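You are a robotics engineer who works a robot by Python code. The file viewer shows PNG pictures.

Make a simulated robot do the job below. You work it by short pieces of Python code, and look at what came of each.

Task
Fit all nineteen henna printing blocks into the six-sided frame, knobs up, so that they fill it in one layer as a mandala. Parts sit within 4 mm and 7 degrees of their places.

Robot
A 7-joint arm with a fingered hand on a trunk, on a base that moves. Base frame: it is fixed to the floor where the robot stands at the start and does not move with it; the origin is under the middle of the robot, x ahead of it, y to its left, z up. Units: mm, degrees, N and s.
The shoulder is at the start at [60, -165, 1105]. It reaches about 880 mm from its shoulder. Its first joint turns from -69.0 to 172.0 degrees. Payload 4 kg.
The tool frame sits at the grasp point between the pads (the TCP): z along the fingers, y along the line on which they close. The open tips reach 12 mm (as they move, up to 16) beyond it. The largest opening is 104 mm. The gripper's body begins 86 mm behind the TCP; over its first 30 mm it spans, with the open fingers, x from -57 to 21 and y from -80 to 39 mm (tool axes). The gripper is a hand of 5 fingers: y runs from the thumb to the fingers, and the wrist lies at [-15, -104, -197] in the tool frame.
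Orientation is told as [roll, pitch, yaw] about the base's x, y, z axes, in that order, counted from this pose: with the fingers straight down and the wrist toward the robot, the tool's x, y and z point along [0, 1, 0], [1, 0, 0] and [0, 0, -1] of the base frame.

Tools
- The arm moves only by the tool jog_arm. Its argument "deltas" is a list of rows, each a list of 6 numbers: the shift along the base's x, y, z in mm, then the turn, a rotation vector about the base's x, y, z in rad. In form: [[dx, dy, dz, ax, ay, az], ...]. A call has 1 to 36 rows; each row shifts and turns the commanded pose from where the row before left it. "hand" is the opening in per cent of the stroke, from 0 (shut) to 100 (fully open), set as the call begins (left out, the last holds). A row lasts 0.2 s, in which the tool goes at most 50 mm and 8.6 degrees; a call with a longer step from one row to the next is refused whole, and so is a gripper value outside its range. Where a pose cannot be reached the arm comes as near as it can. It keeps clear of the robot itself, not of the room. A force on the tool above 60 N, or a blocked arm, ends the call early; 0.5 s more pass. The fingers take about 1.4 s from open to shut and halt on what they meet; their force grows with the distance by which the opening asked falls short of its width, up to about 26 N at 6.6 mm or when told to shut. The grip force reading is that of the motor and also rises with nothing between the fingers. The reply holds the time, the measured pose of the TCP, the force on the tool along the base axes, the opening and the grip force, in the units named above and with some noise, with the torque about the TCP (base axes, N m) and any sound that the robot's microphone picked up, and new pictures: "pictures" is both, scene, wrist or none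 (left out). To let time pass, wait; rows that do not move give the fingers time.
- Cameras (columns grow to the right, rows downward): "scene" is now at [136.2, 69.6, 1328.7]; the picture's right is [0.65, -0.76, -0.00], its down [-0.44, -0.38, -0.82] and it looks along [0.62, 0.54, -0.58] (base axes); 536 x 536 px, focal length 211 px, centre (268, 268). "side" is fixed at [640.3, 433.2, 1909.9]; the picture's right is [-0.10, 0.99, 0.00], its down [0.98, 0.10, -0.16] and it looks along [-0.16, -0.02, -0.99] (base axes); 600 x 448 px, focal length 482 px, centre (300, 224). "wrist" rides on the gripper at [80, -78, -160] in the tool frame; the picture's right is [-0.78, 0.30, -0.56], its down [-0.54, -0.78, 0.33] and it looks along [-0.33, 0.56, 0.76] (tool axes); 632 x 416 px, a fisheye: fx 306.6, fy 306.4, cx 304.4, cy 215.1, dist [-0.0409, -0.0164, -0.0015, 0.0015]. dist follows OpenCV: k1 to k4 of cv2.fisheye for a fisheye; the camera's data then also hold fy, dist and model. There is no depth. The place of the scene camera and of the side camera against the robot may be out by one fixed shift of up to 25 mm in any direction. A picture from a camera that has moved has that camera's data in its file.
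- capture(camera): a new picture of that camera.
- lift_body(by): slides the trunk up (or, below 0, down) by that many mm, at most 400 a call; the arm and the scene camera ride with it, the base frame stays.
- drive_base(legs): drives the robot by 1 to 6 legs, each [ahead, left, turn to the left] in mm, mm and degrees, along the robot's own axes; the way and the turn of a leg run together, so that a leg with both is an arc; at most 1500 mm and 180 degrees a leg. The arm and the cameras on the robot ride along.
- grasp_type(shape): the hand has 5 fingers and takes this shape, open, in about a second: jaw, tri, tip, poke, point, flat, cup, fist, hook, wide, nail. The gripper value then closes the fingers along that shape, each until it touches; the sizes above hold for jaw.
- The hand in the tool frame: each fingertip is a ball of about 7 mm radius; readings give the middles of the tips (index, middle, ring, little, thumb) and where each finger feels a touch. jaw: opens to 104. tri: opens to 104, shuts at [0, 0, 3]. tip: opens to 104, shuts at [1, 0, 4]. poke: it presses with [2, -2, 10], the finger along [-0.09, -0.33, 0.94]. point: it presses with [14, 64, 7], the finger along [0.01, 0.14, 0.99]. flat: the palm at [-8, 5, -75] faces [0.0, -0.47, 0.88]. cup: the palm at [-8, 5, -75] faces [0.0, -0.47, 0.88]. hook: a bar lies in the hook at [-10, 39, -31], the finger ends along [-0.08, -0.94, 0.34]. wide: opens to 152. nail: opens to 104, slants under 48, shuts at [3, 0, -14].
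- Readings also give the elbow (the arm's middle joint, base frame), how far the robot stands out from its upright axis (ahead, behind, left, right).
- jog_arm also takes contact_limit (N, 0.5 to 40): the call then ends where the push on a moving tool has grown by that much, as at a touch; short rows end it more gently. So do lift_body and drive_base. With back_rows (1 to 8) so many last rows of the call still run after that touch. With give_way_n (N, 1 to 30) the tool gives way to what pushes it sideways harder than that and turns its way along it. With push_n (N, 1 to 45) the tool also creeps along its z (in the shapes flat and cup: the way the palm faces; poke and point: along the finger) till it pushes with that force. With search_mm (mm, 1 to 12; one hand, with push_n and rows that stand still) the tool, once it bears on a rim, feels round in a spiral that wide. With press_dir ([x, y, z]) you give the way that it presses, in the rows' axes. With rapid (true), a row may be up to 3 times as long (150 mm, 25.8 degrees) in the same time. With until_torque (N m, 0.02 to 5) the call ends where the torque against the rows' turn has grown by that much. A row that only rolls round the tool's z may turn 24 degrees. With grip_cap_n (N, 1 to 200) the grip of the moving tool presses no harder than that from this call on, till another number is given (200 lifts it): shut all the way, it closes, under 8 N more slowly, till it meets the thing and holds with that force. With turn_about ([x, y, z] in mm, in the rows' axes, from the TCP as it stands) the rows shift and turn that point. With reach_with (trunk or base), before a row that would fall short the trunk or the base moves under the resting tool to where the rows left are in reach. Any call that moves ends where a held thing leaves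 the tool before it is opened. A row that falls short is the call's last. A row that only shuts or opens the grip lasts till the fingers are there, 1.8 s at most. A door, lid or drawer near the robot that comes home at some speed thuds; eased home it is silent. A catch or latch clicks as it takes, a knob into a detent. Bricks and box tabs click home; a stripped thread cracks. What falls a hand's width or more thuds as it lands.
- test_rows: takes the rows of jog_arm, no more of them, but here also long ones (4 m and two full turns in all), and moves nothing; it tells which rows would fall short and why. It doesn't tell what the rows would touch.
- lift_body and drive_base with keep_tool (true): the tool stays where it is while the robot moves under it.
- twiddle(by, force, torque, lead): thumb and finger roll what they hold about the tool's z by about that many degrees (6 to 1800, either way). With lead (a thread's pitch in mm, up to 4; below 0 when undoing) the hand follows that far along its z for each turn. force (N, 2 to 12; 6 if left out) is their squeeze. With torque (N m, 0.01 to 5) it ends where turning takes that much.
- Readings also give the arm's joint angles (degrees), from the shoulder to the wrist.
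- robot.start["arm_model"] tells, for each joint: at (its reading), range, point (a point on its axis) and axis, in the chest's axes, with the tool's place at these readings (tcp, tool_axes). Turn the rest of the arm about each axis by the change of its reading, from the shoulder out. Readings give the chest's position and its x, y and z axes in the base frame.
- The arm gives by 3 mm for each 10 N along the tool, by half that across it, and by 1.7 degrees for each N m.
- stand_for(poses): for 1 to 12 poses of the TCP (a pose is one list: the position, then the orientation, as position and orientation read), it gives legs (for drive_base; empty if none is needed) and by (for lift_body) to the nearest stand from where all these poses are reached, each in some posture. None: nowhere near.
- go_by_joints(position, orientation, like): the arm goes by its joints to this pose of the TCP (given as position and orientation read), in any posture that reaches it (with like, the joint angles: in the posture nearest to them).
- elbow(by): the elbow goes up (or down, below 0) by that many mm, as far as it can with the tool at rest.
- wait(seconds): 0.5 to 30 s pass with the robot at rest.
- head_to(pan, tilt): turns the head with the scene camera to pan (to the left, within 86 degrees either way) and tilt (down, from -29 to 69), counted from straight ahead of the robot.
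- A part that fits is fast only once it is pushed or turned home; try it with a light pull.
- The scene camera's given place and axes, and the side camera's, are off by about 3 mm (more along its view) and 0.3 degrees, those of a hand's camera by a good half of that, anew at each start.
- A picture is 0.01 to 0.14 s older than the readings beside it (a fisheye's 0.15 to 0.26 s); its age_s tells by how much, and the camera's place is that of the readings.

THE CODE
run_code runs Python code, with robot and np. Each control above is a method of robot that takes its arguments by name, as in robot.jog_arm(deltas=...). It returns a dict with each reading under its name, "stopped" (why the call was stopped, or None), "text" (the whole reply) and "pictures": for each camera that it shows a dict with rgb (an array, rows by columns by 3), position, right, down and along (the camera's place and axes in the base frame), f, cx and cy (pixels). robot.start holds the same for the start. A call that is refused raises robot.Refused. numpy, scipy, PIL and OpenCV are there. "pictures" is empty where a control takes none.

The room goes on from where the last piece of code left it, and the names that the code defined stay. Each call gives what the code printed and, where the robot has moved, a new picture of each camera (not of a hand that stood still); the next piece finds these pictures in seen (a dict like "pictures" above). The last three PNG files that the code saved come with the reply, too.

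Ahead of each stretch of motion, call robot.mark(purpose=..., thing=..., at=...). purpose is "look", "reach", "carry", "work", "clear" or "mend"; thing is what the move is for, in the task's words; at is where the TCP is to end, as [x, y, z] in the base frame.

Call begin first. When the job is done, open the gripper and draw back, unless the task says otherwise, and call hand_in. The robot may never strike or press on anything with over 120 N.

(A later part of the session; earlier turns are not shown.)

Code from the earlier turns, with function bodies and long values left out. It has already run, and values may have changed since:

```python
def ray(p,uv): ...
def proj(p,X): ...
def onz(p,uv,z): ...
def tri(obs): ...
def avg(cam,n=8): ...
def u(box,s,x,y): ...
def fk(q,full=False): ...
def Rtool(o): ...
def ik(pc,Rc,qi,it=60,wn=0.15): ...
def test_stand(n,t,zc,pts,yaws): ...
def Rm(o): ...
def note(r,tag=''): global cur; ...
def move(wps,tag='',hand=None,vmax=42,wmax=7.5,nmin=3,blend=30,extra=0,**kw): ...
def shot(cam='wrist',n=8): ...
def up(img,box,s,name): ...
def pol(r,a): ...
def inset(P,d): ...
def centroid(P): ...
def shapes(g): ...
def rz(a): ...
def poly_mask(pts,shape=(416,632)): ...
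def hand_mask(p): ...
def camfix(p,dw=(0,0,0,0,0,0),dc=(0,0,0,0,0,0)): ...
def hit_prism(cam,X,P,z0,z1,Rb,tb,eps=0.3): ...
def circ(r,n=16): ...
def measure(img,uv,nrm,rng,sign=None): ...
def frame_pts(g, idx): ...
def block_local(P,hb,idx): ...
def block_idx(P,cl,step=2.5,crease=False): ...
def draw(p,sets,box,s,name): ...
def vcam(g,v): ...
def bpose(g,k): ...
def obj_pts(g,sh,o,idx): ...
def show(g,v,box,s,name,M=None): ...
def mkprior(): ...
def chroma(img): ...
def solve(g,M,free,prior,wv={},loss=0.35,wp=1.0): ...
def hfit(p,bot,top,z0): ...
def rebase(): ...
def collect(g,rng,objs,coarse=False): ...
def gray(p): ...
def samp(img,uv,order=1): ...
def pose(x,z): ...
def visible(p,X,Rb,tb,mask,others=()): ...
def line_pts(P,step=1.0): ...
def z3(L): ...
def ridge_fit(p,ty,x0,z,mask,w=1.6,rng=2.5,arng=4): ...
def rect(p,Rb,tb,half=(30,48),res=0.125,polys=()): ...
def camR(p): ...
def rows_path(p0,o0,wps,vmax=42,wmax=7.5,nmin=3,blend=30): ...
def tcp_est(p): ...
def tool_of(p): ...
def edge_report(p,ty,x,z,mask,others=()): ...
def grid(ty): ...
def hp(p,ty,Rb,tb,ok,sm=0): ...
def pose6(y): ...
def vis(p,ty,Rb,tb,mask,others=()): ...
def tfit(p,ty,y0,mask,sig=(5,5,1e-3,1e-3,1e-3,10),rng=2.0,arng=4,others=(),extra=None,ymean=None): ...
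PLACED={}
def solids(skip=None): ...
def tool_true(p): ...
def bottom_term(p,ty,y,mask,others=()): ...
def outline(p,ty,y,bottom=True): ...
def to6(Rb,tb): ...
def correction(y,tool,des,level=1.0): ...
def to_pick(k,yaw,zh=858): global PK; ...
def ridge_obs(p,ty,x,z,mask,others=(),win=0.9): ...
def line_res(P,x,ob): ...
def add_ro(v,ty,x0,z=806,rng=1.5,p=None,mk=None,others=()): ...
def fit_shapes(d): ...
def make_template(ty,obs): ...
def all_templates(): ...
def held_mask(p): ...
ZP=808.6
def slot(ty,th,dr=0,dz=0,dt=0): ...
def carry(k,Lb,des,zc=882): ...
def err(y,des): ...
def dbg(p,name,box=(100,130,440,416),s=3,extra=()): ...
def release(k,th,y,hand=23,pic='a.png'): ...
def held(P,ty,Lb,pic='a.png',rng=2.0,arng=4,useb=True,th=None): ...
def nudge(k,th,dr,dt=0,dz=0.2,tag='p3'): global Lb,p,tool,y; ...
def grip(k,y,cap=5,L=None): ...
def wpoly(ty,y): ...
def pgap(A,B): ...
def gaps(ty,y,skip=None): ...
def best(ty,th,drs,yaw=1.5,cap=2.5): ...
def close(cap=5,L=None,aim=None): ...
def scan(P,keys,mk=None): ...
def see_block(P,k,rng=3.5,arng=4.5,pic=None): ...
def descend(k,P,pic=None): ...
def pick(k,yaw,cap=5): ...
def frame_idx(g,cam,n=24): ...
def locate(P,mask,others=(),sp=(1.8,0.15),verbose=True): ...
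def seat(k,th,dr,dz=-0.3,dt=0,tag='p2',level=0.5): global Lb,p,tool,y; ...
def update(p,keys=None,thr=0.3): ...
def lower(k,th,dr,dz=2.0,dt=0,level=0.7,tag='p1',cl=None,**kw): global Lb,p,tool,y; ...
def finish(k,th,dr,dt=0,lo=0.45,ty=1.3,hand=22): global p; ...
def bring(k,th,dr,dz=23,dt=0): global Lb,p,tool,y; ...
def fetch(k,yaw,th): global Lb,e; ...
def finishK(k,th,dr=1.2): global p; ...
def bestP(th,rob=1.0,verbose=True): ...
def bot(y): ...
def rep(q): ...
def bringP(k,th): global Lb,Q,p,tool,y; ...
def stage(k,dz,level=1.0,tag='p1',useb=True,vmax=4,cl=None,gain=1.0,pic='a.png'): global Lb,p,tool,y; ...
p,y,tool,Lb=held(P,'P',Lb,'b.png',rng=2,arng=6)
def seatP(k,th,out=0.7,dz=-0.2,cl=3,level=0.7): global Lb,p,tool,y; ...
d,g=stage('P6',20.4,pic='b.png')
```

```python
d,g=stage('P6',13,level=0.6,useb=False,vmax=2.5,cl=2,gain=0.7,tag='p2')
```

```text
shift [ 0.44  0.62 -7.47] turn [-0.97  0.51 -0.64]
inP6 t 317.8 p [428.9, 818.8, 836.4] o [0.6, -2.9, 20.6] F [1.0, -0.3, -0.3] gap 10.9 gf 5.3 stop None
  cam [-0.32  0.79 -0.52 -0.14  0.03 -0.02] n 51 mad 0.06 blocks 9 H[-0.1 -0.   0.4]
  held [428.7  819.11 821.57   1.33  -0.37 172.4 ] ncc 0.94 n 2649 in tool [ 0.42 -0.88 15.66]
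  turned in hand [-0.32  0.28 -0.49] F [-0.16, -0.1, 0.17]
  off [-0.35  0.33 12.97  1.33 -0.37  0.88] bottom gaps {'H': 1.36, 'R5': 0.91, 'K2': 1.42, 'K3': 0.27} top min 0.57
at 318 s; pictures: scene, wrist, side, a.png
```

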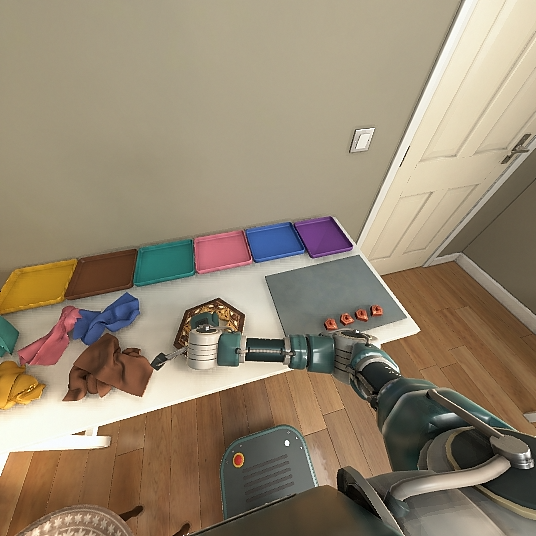

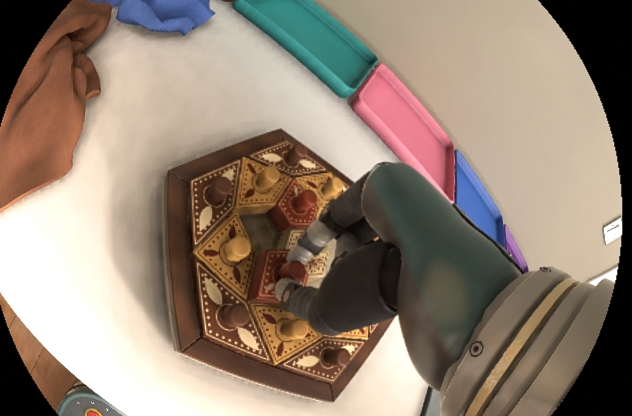

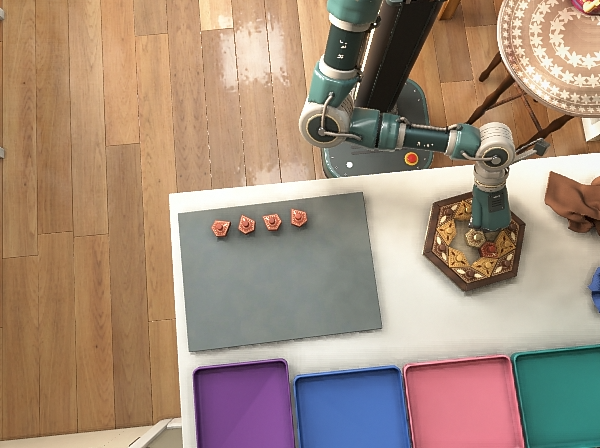

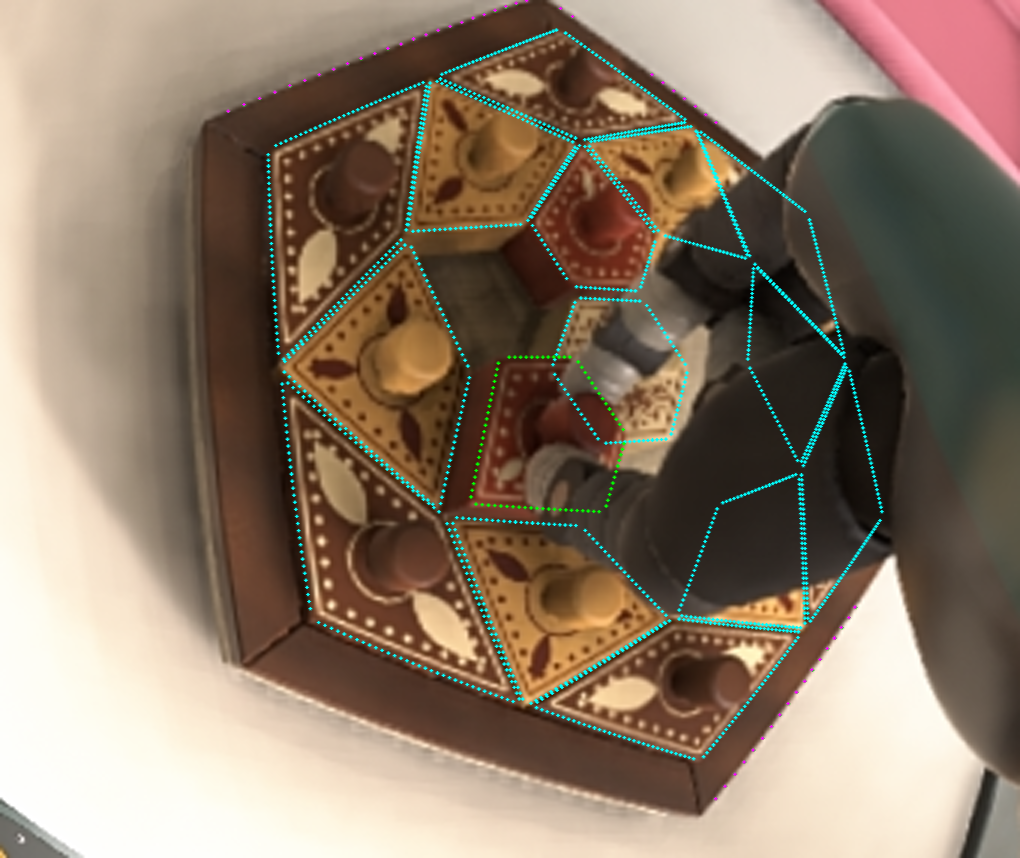

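```python
e=seatP('P6',120,out=0.7,dz=-0.5)
```

```text
shift [ -0.28   0.01 -13.47] turn [-0.93  0.27 -0.88]
setP6 t 320.0 p [429.5, 818.1, 823.3] o [-0.2, -2.5, 20.1] F [0.6, 0.9, -0.5] gap 10.9 gf 5.2 stop None
  mean F [-0.13, 0.25, -0.09]
  cam [-0.56  1.14 -0.49 -0.11  0.04 -0.08] n 49 mad 0.07 blocks 10 H[-0.2  0.1  1. ]
  held [428.84 819.2  808.52   0.7    0.03 172.16] ncc 0.94 n 2655 in tool [ 0.49 -0.88 15.66]
  turned in hand [ 0.11  0.33 -0.25] {'H': 1.33, 'R5': 0.92, 'K2': 1.3, 'K3': 0.62}
  ERR radial 1.04 tang -0.62 z -0.08 tilt 0.7 0.0 yaw -0.33
at 320 s; pictures: scene, wrist, side, a.png
```

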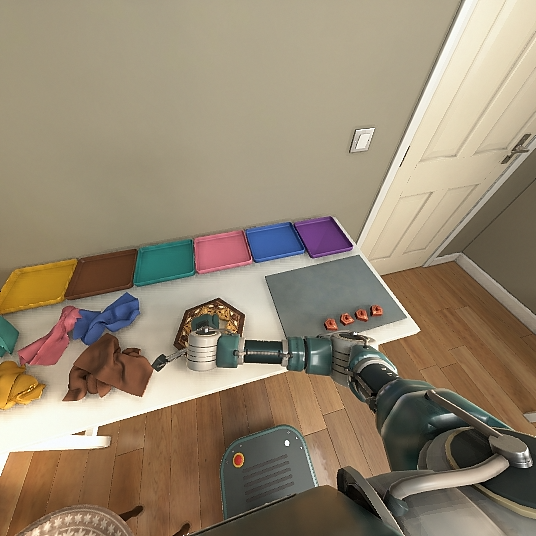

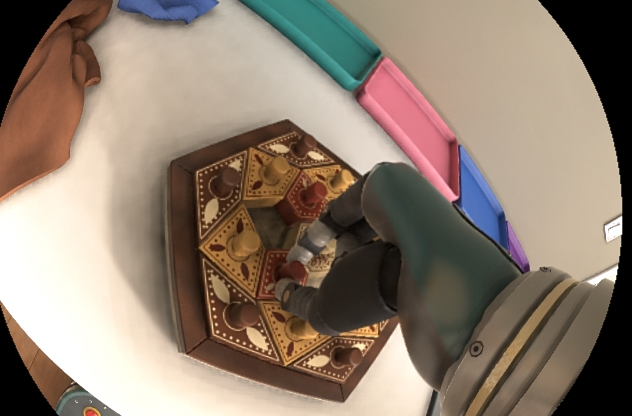

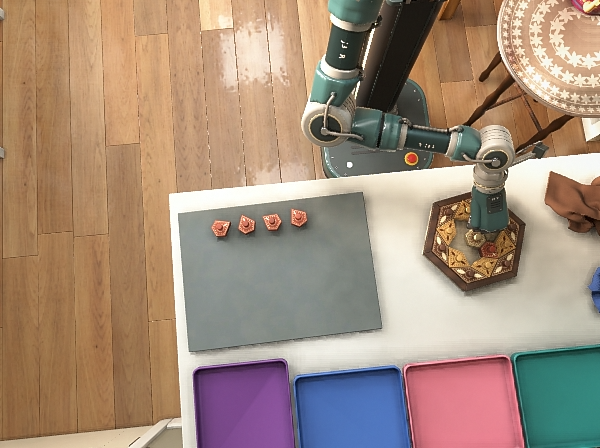

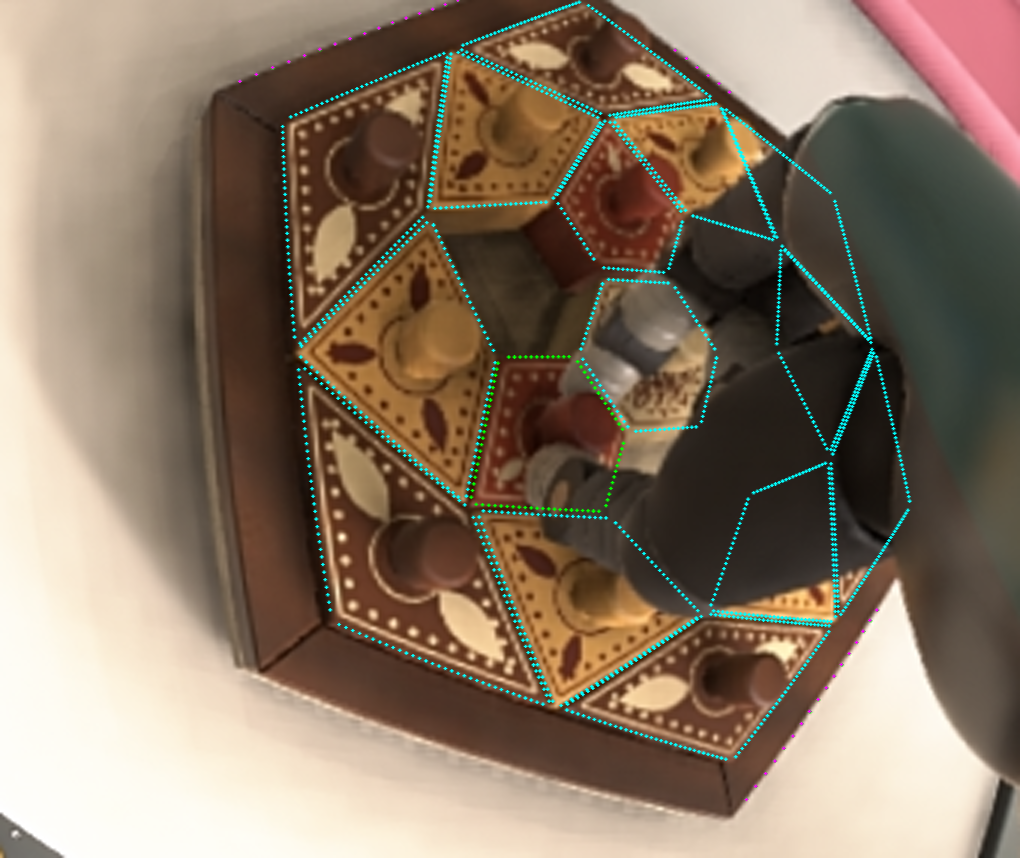

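```python
PLACED['P6']=np.r_[y[:2],ZP,0,0,y[5]]
for th in (60,180): bestP(th)
del PLACED['P6']
```

```text
best 60 [ 0.52 -0.31 -0.88] {'H': 1.25, 'R4': 1.58, 'K6': 1.35, 'K3': 1.33, 'P1': 1.41, 'P6': 1.42}
  best 180 [ 0.63  0.17 -0.54] {'H': 1.21, 'R6': 1.1, 'K2': 1.36, 'K4': 1.32, 'P6': 2.48}
at 320 s; pictures: none, as the robot has not moved
```

```python
p=release('P6',120,y,hand=20);update(p);print({k:np.round(v[0]-PLACED[k][[0,1,5]],2) for k,v in p['now'].items()})
for th in (60,180): bestP(th)
```

```text
open t 321.7 p [429.6, 818.0, 823.4] o [-0.2, -2.5, 20.1] F [0.2, -0.3, 0.1] gap 20.6 gf 0.1 stop None
  cam [-0.51  1.11 -0.48 -0.12  0.03 -0.08] n 49 mad 0.06 blocks 9 
  released [428.85 818.94 171.94] 0.91 2917
  ERR radial 0.99 tang -0.37 z 0.00 tilt 0.0 0.0 yaw -0.55
{'R4': array([-0.01, -0.02, -0.  ]), 'R6': array([-0.03, -0.01,  0.01]), 'R5': array([ 0.01, -0.01,  0.03]), 'R1': array([ 0.03, -0.01,  0.01]), 'K6': array([0.02, 0.04, 0.25]), 'K2': array([ 0.  , -0.01,  0.02]), 'K3': array([-0.  , -0.02, -0.02]), 'K1': array([ 0.02, -0.02,  0.03]), 'P1': array([ 0.01,  0.02, -0.12])}
  best 60 [ 0.51 -0.27 -0.91] {'H': 1.24, 'R4': 1.59, 'K6': 1.34, 'K3': 1.32, 'P1': 1.42, 'P6': 1.61}
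  best 180 [ 0.63  0.17 -0.54] {'H': 1.21, 'R6': 1.1, 'K2': 1.36, 'K4': 1.32, 'P6': 2.27}
at 322 s; pictures: scene, wrist, side, a.png
```

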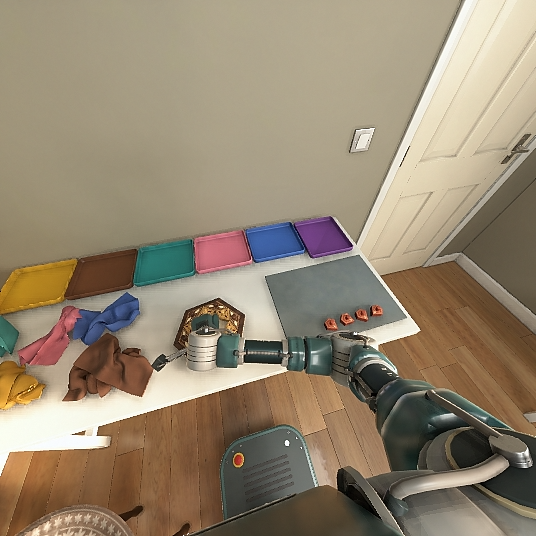

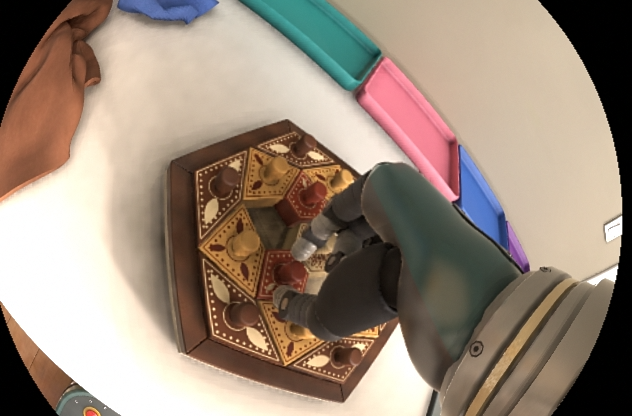

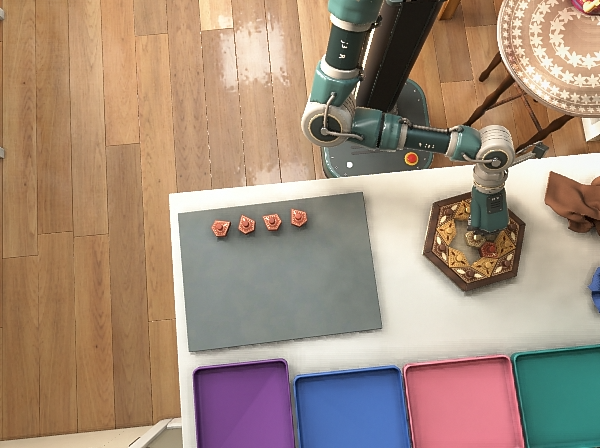

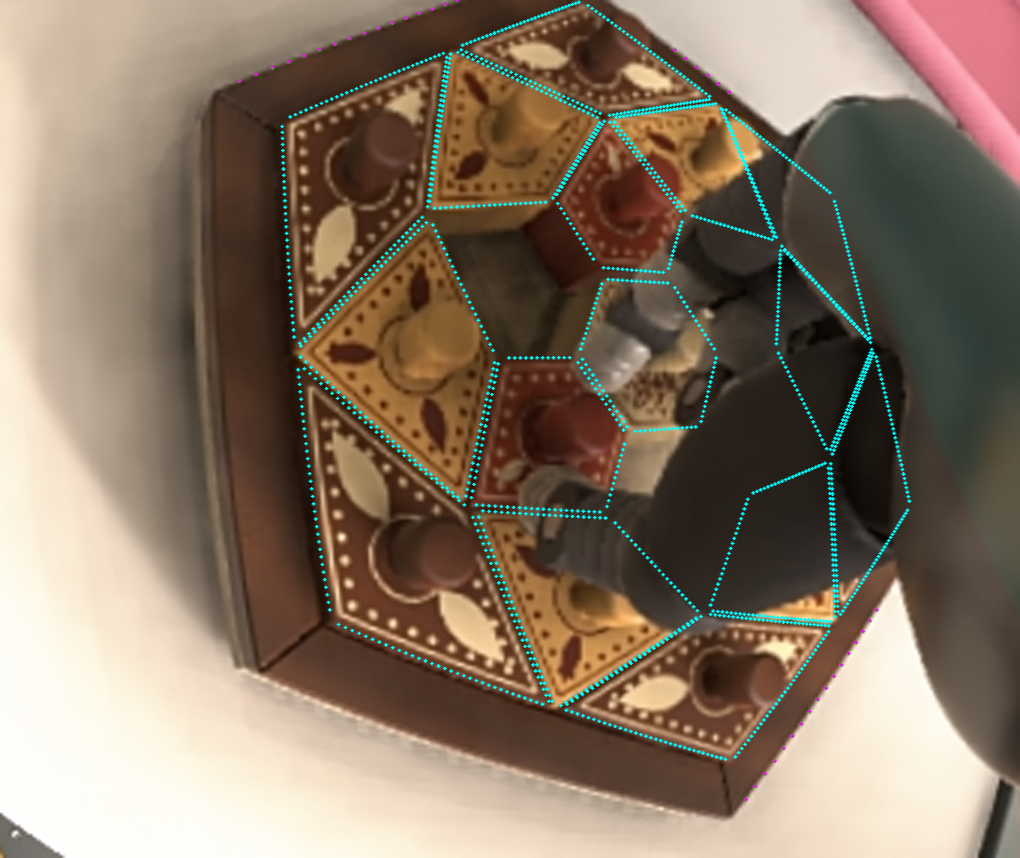

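```python
Lb=pick('P3',1)
```

```text
hoverP3 t 326.1 p [492.9, 286.8, 856.4] o [0.1, 0.1, 1.0] F [-0.4, -0.2, -0.2] gap 20.6 gf 0.0 stop None
  P3 [ 492.42  286.77  805.73 -148.81] ncc 0.95 4554 in tool [ 0.28 -0.29 51.47]
downP3 t 328.0 p [492.9, 287.0, 821.1] o [0.1, 0.1, 1.0] F [0.2, 0.4, -0.5] gap 20.6 gf 0.0 stop None
  P3 [ 493.02  286.47  805.93 -148.94] ncc 0.95 2564 in tool [ 0.27 -0.78 16.74]
close t 329.6 p [493.3, 287.5, 820.8] o [0.1, 0.1, 1.0] F [-0.1, -0.2, -0.3] gap 9.4 gf 4.8 stop None
   [1.4, 9.3, 4.0] [-0.2, -14.1, 2.6] [[1.8, 5.2, 5.0], None, None, None, [0.4, -8.0, 3.2]]
  on closing [ 0.06  0.17 -0.01  0.74 -0.66  1.37] 0.95 2538 in tool [ 0.01 -1.17 16.46]
at 330 s; pictures: scene, wrist, side, a.png
```

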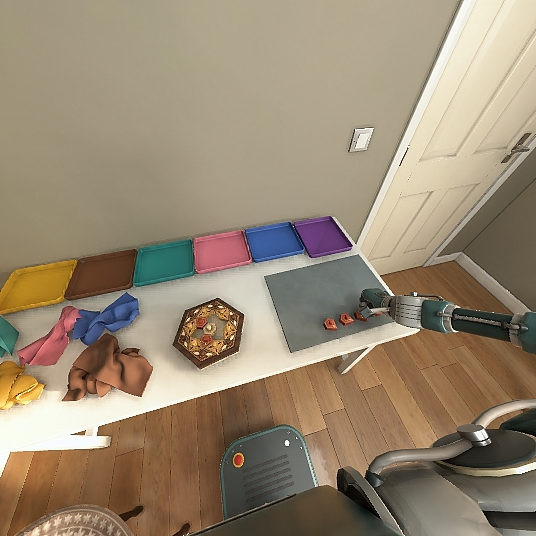

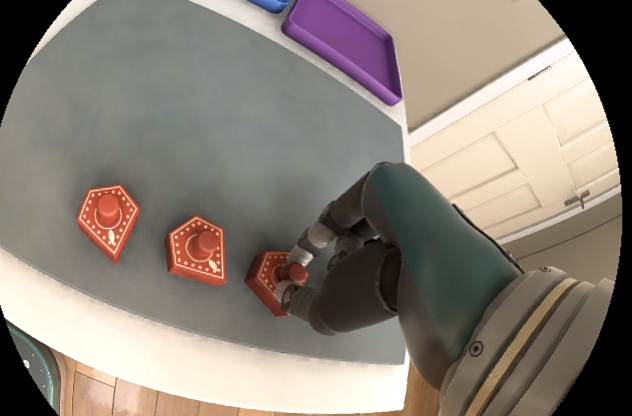

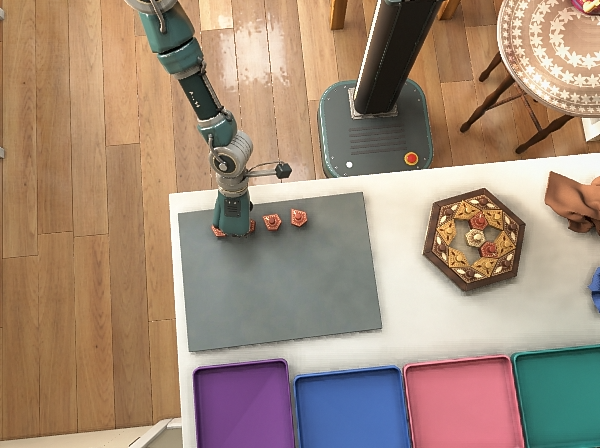

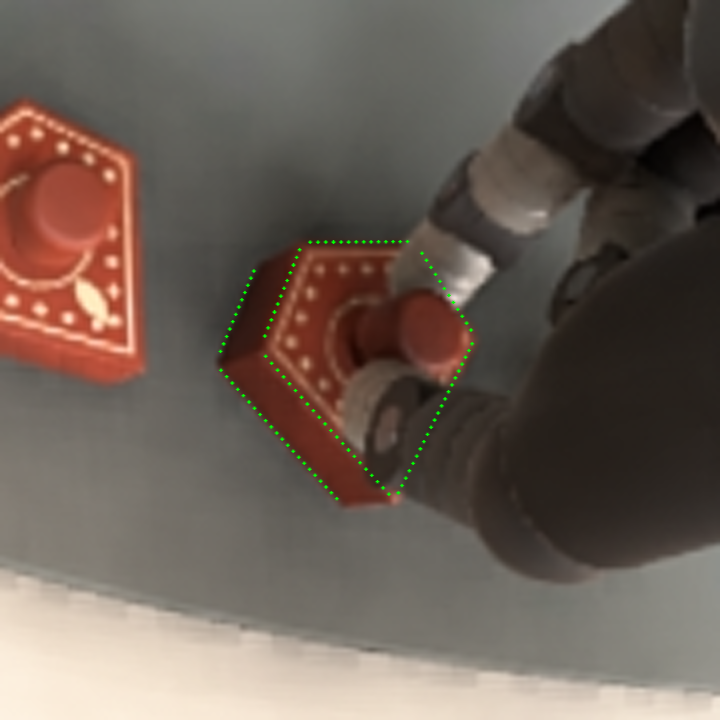

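```python
d,g=bringP('P3',180)
```

```text
best 180 [ 0.63  0.17 -0.54] {'H': 1.21, 'R6': 1.1, 'K2': 1.36, 'K4': 1.32, 'P6': 2.27}
  place yaw 20.5
carryP3 t 333.8 p [443.4, 783.5, 853.7] o [0.1, 0.0, 20.5] F [0.2, -0.1, 0.4] gap 9.3 gf 4.6 stop None
  cam [-0.3   1.8   0.57 -0.12  0.13 -0.04] n 52 mad 0.06 blocks 13 
  held [ 442.82  783.18  837.75    0.88   -0.16 -128.75] ncc 0.94 n 2550 +bottom [ 442.78  783.14  837.81    0.1     0.15 -129.14] 31 in tool [ 0.09 -1.33 16.42]
  turned in hand [ 0.71 -0.59  1.12]
  best 180 [ 0.64  0.17 -0.53] {'H': 1.22, 'R6': 1.1, 'K2': 1.36, 'K4': 1.32, 'P6': 2.27}
  off [-1.55  1.05 29.21  0.1   0.15 -1.1 ] bottom gaps {'H': 1.29, 'R6': 1.66, 'K2': -0.48, 'K4': 2.5, 'P6': 0.48} top min -0.44
at 334 s; pictures: scene, wrist, side, b.png
```

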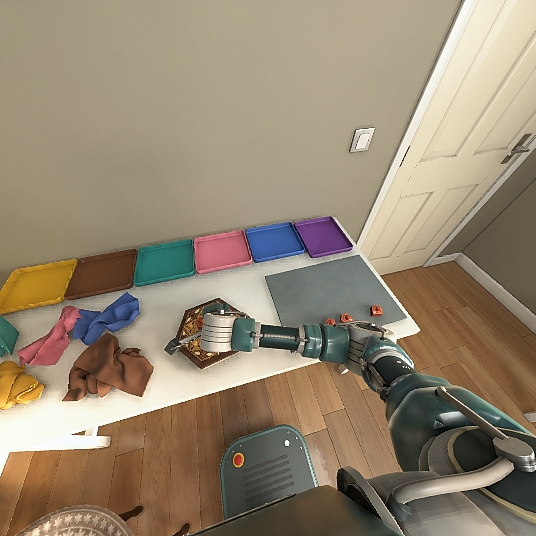

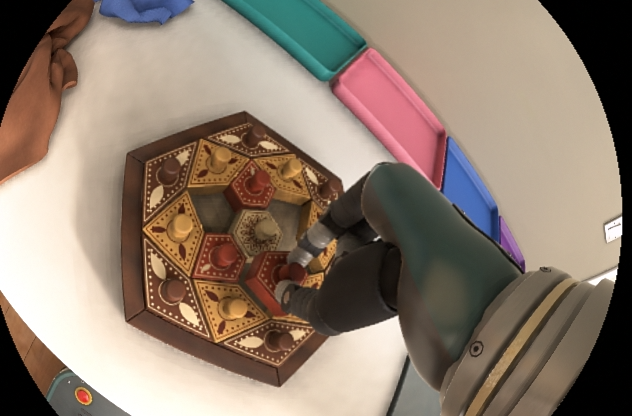

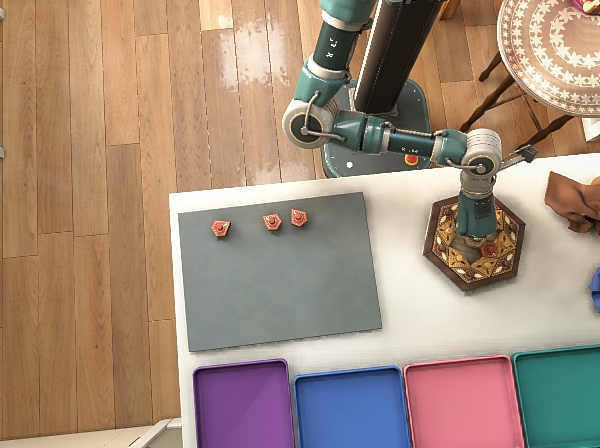

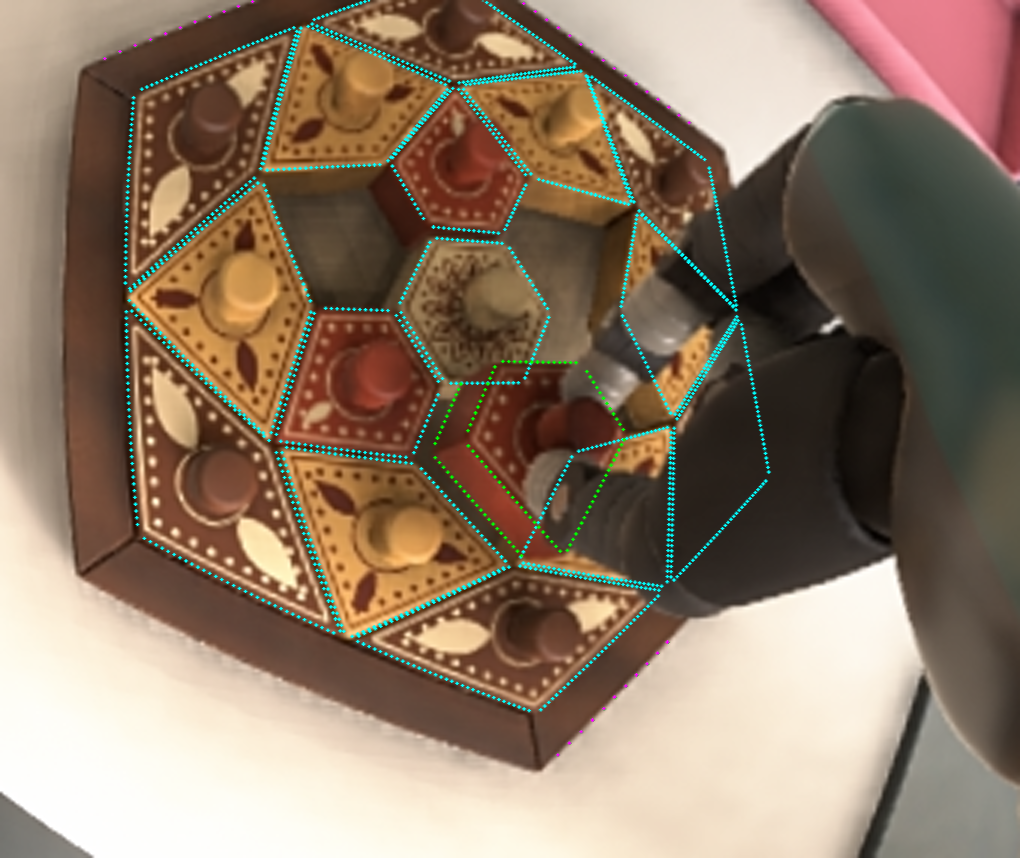

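```python
d,g=stage('P3',20.6,pic='b.png')
if g>0.55:
    d,g=stage('P3',13,level=0.5,useb=False,vmax=2.5,cl=2,gain=0.7,tag='p2')
```

```text
shift [ 1.5 -1.  -8.6] turn [-0.1  -0.15  1.1 ]
inP3 t 335.3 p [447.0, 780.5, 844.8] o [-0.1, -0.1, 21.4] F [0.3, -0.7, -0.2] gap 9.3 gf 5.0 stop None
  cam [-0.52  1.71 -0.65 -0.06  0.17 -0.13] n 52 mad 0.07 blocks 13 K5[ 0.  -0.1 -0.5]
  held [ 445.4   781.55  828.82    0.39   -0.48 -128.09] ncc 0.94 n 2548 +bottom [ 445.41  781.53  828.83    0.06   -0.48 -128.21] 25 in tool [ 0.11 -1.3  16.41]
  turned in hand [-0.3   0.08 -0.21] F [0.37, -0.45, -0.11]
  off [ 1.08 -0.56 20.23  0.06 -0.48 -0.17] bottom gaps {'H': 0.91, 'R6': 1.68, 'K2': 2.62, 'K4': 0.47, 'P6': 3.2} top min 0.49
at 335 s; pictures: scene, wrist, side, b.png
```

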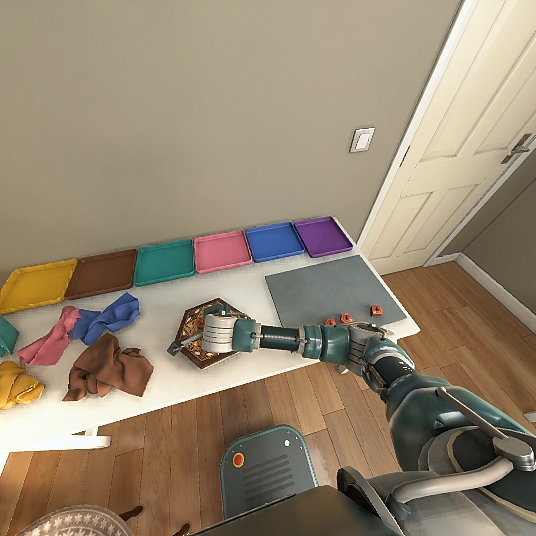

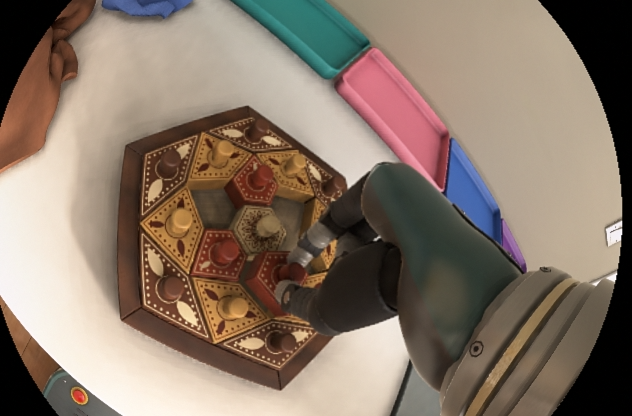

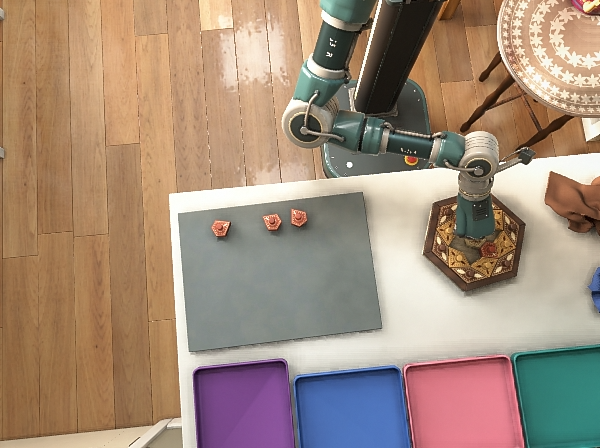

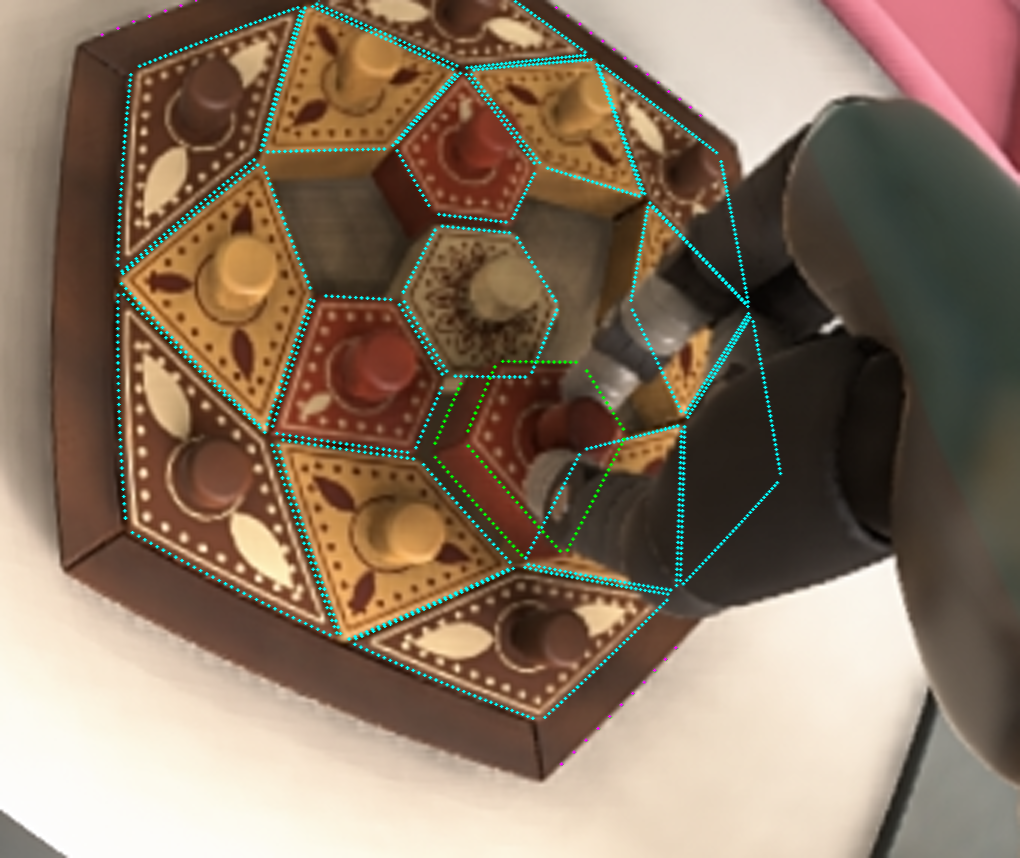

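```python
d,g=stage('P3',13,level=0.5,useb=False,vmax=2.0,cl=2,gain=0.75,tag='p2')
```

```text
shift [-0.74  0.43 -7.24] turn [-0.03  0.24  0.12]
inP3 t 337.5 p [444.6, 781.8, 837.6] o [0.2, 0.3, 21.7] F [0.4, -0.4, -0.4] gap 9.3 gf 4.9 stop None
  cam [-0.13  0.9  -0.37 -0.06  0.05 -0.09] n 51 mad 0.09 blocks 12 
  held [ 444.13  781.88  822.      0.48    0.05 -127.58] ncc 0.95 n 2548 in tool [ 0.14 -1.29 16.4 ]
  turned in hand [-0.2   0.28 -0.14] F [0.17, 0.49, 0.07]
  off [-0.2  -0.2  13.4   0.48  0.05  0.47] bottom gaps {'H': 1.3, 'R6': 0.92, 'K2': 1.03, 'K4': 1.37, 'P6': 2.16} top min 0.82
at 338 s; pictures: scene, wrist, side, a.png
```

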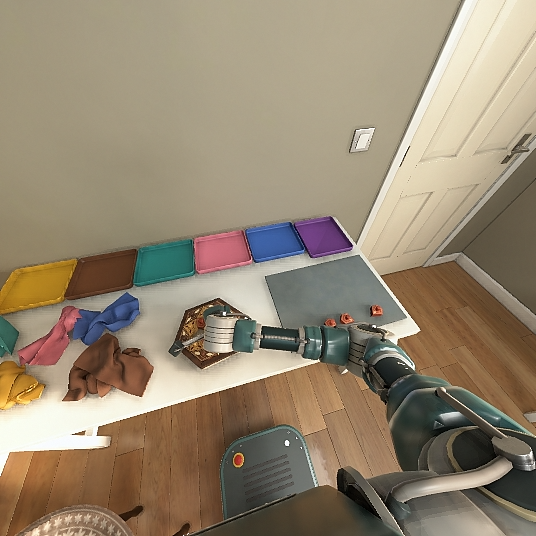

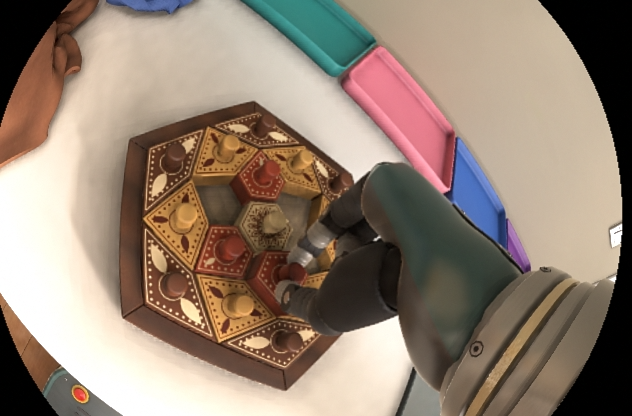

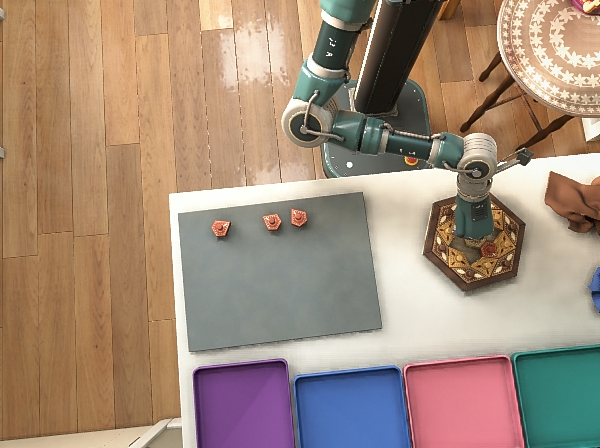

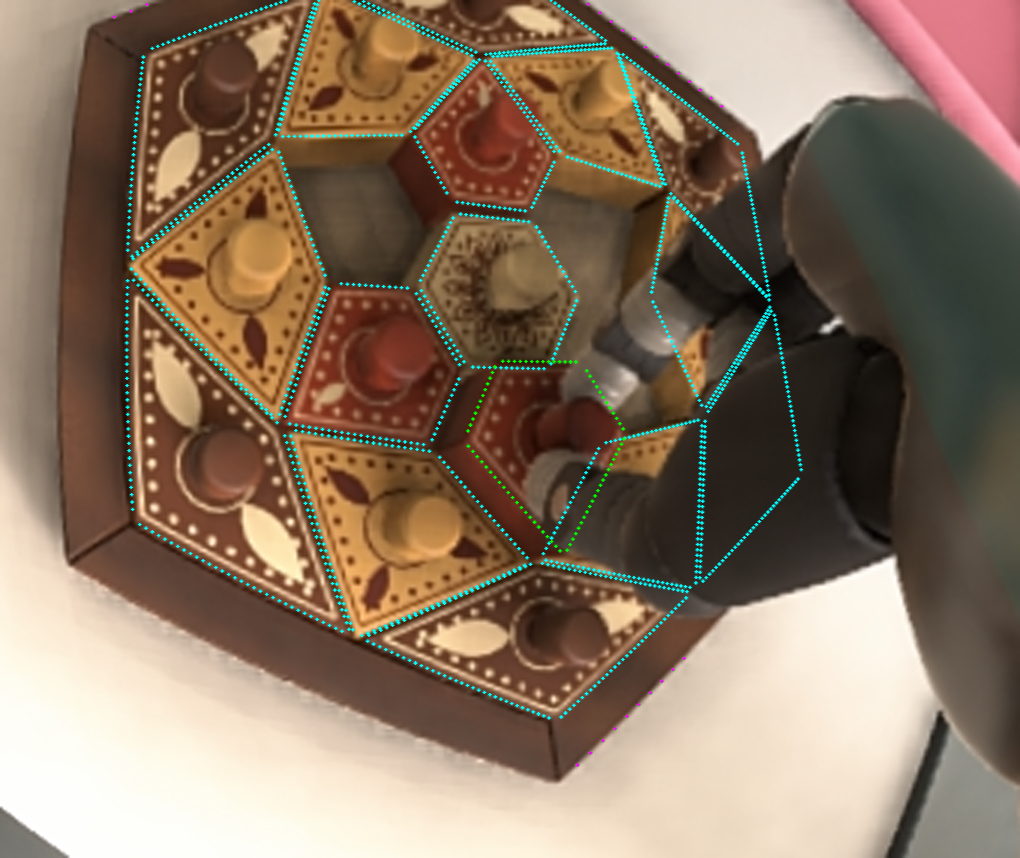

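```python
e=seatP('P3',180,out=0.6,dz=-0.5)
if abs(e[2])<0.9 and np.hypot(e[3],e[4])<1.6 and abs(e[1])<0.8 and 0.4<e[0]<2 and abs(e[5])<2:
    p=release('P3',180,y,hand=20,pic='b.png');update(p);print({k:np.round(v[0]-PLACED[k][[0,1,5]],2) for k,v in p['now'].items()})
    for th in (60,240,300): bestP(th)
```

```text
shift [ -0.17  -0.19 -13.91] turn [-0.34 -0.03 -0.47]
setP3 t 339.7 p [445.9, 781.8, 823.1] o [-0.4, 0.2, 21.3] F [-0.6, -1.2, 2.5] gap 11.6 gf 5.3 stop None
  mean F [-0.34, 0.16, 1.68]
  cam [-0.19  1.03 -0.17 -0.1   0.05 -0.07] n 49 mad 0.07 blocks 12 
  held [ 445.55  782.13  807.95    0.1     0.71 -127.19] ncc 0.91 n 2613 in tool [-0.36 -0.71 16.37]
  turned in hand [ 1.04  0.48 -0.94] {'H': 0.3, 'R6': 2.15, 'K2': 2.37, 'K4': 0.97, 'P6': 2.56}
  ERR radial -0.14 tang 1.11 z -0.65 tilt 0.1 0.7 yaw 0.33
at 340 s; pictures: scene, wrist, side, a.png
```

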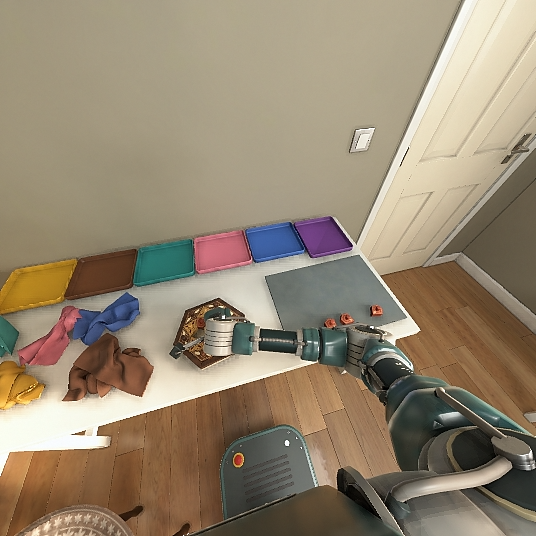

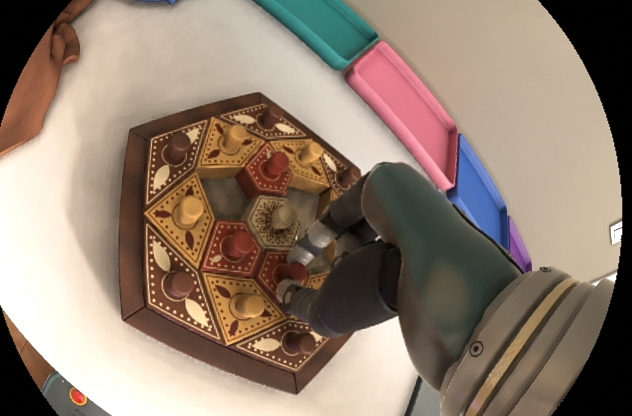

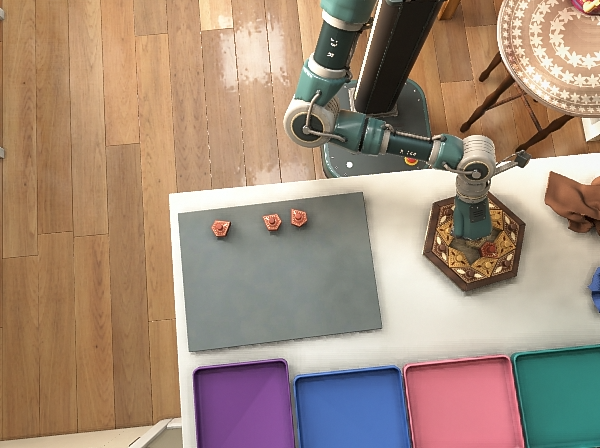

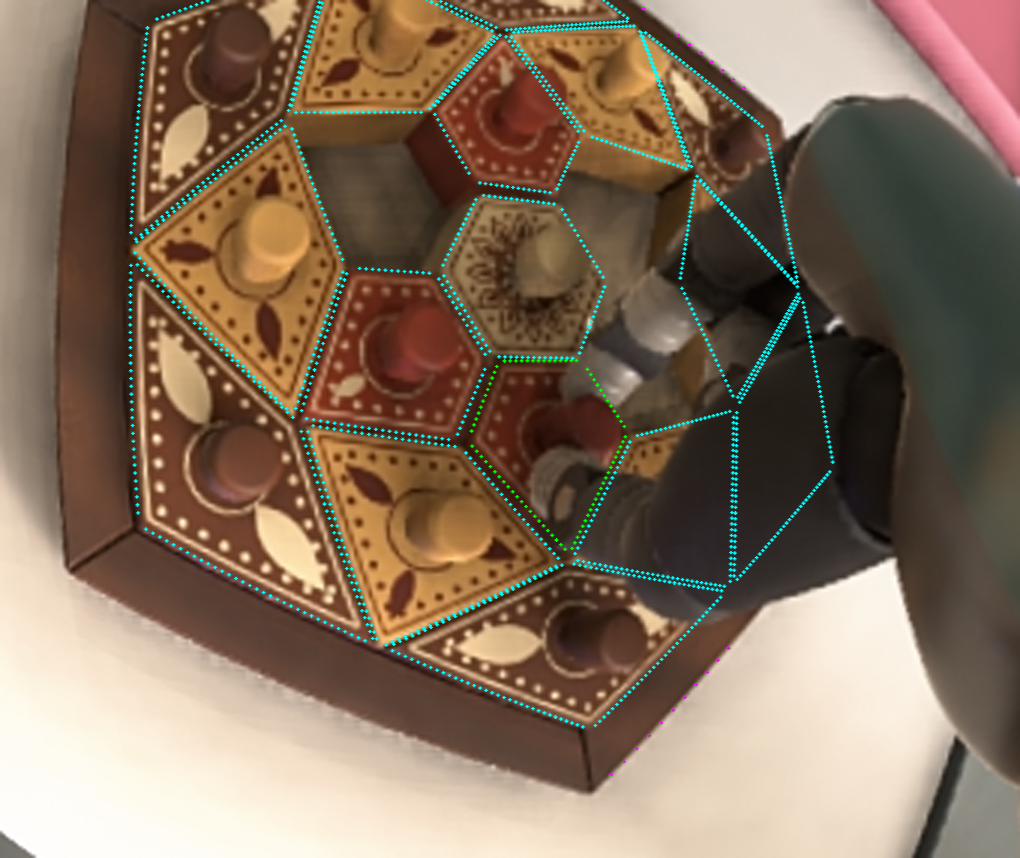

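```python
e=nudge('P3',180,0.9,dt=0.1,dz=0.3,tag='p4')
```

```text
shift [-1.42 -0.21  0.3 ] turn [-0.    0.   -0.33]
homeP3 t 340.8 p [443.6, 781.3, 823.8] o [-0.4, 0.2, 20.8] F [0.0, 0.0, 0.3] gap 8.9 gf 5.0 stop None
  mean F [0.53, 0.0, 0.4]
  cam [ 0.82  0.86 -0.21 -0.08  0.01 -0.01] n 48 mad 0.06 blocks 12 R6[-0.1  0.   0.5]
  held [ 443.59  781.9   808.54    0.1     0.85 -127.43] ncc 0.93 n 2542 in tool [-0.11 -0.68 16.38]
  ERR radial 1.23 tang -0.30 z -0.06 tilt 0.1 0.9 yaw 0.09
at 341 s; pictures: scene, wrist, side, a.png
```

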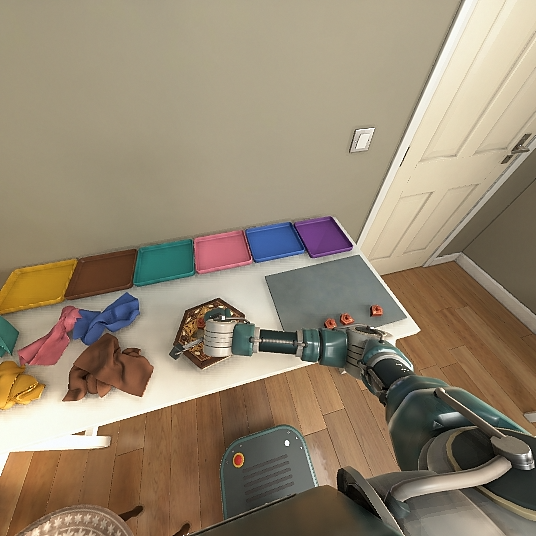

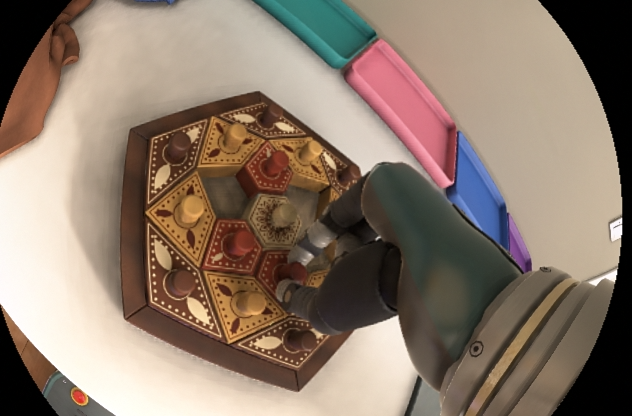

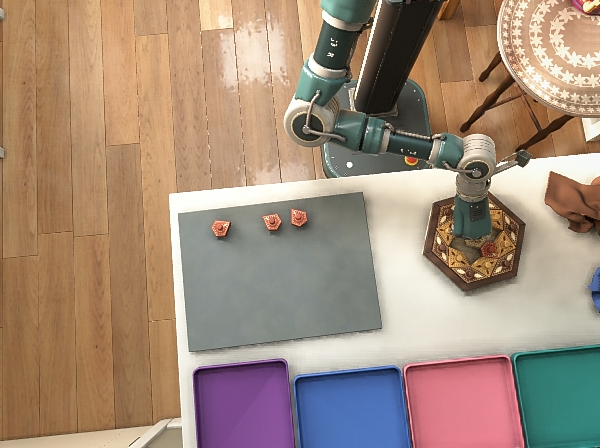

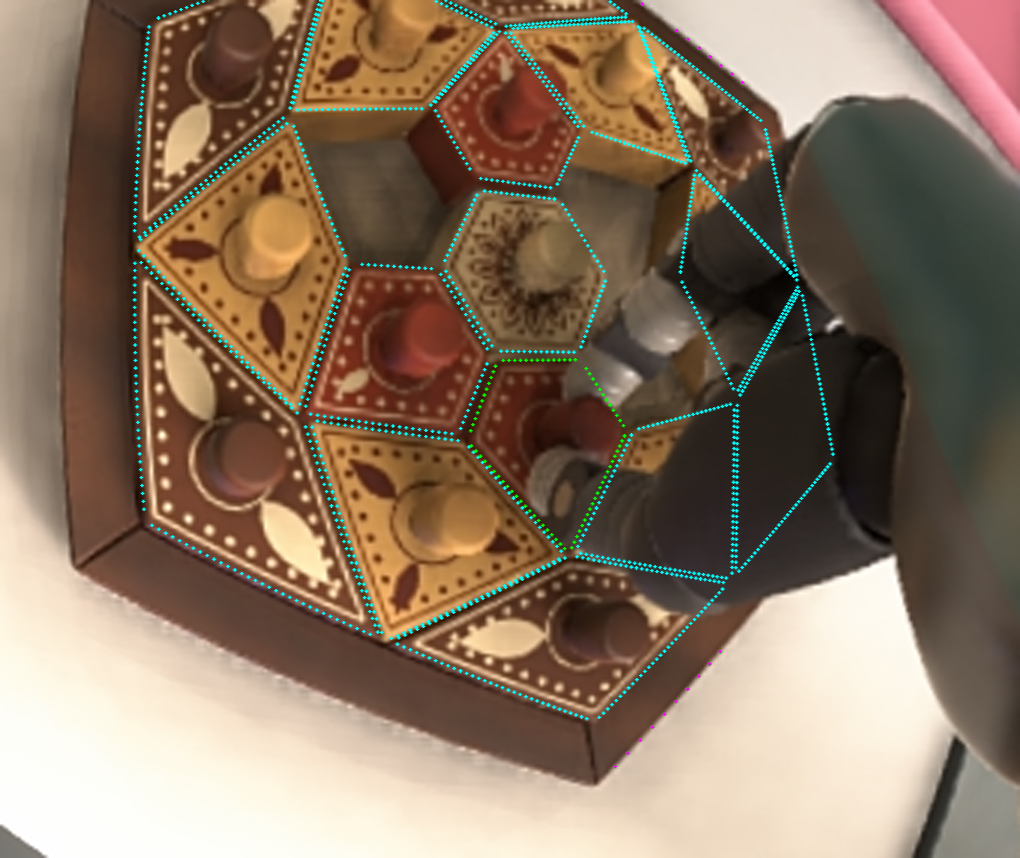

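```python
p=release('P3',180,y,hand=20,pic='b.png');update(p);print({k:np.round(v[0]-PLACED[k][[0,1,5]],2) for k,v in p['now'].items()})
for th in (60,240,300): bestP(th)
```

```text
open t 342.5 p [443.5, 781.4, 823.9] o [-0.4, 0.2, 20.8] F [0.3, -1.1, 0.0] gap 22.8 gf 0.0 stop None
  cam [ 0.84  0.79 -0.16 -0.06  0.02  0.01] n 46 mad 0.06 blocks 12 R6[-0.1  0.   0.6]
  released [ 443.42  782.03 -128.2 ] 0.92 2776
  ERR radial 1.24 tang -0.53 z 0.00 tilt 0.0 0.0 yaw -0.69
{'H': array([-0.02,  0.01,  0.05]), 'R4': array([ 0.01, -0.01, -0.01]), 'R6': array([-0.09,  0.  ,  0.39]), 'R2': array([-0.03,  0.05, -0.14]), 'R5': array([ 0.02, -0.03,  0.03]), 'R1': array([ 0.  ,  0.01, -0.01]), 'K6': array([0.02, 0.02, 0.07]), 'K2': array([-0.01,  0.07,  0.12]), 'K3': array([ 0.02, -0.02,  0.02]), 'K1': array([ 0.07,  0.02, -0.03]), 'P1': array([0.04, 0.01, 0.01]), 'P6': array([ 0.02, -0.02,  0.  ])}
  best 60 [ 0.5  -0.3  -0.87] {'H': 1.24, 'R4': 1.57, 'K6': 1.34, 'K3': 1.31, 'P1': 1.44, 'P6': 1.65}
  best 240 [ 0.34  0.18 -0.31] {'H': 1.5, 'R3': 1.94, 'K5': 1.69, 'K4': 1.72, 'P3': 2.33}
  best 300 [ 0.07 -0.01 -0.68] {'H': 1.65, 'R2': 1.84, 'K5': 1.78, 'K1': 1.79, 'P1': 2.17}
at 343 s; pictures: scene, wrist, side, b.png
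```

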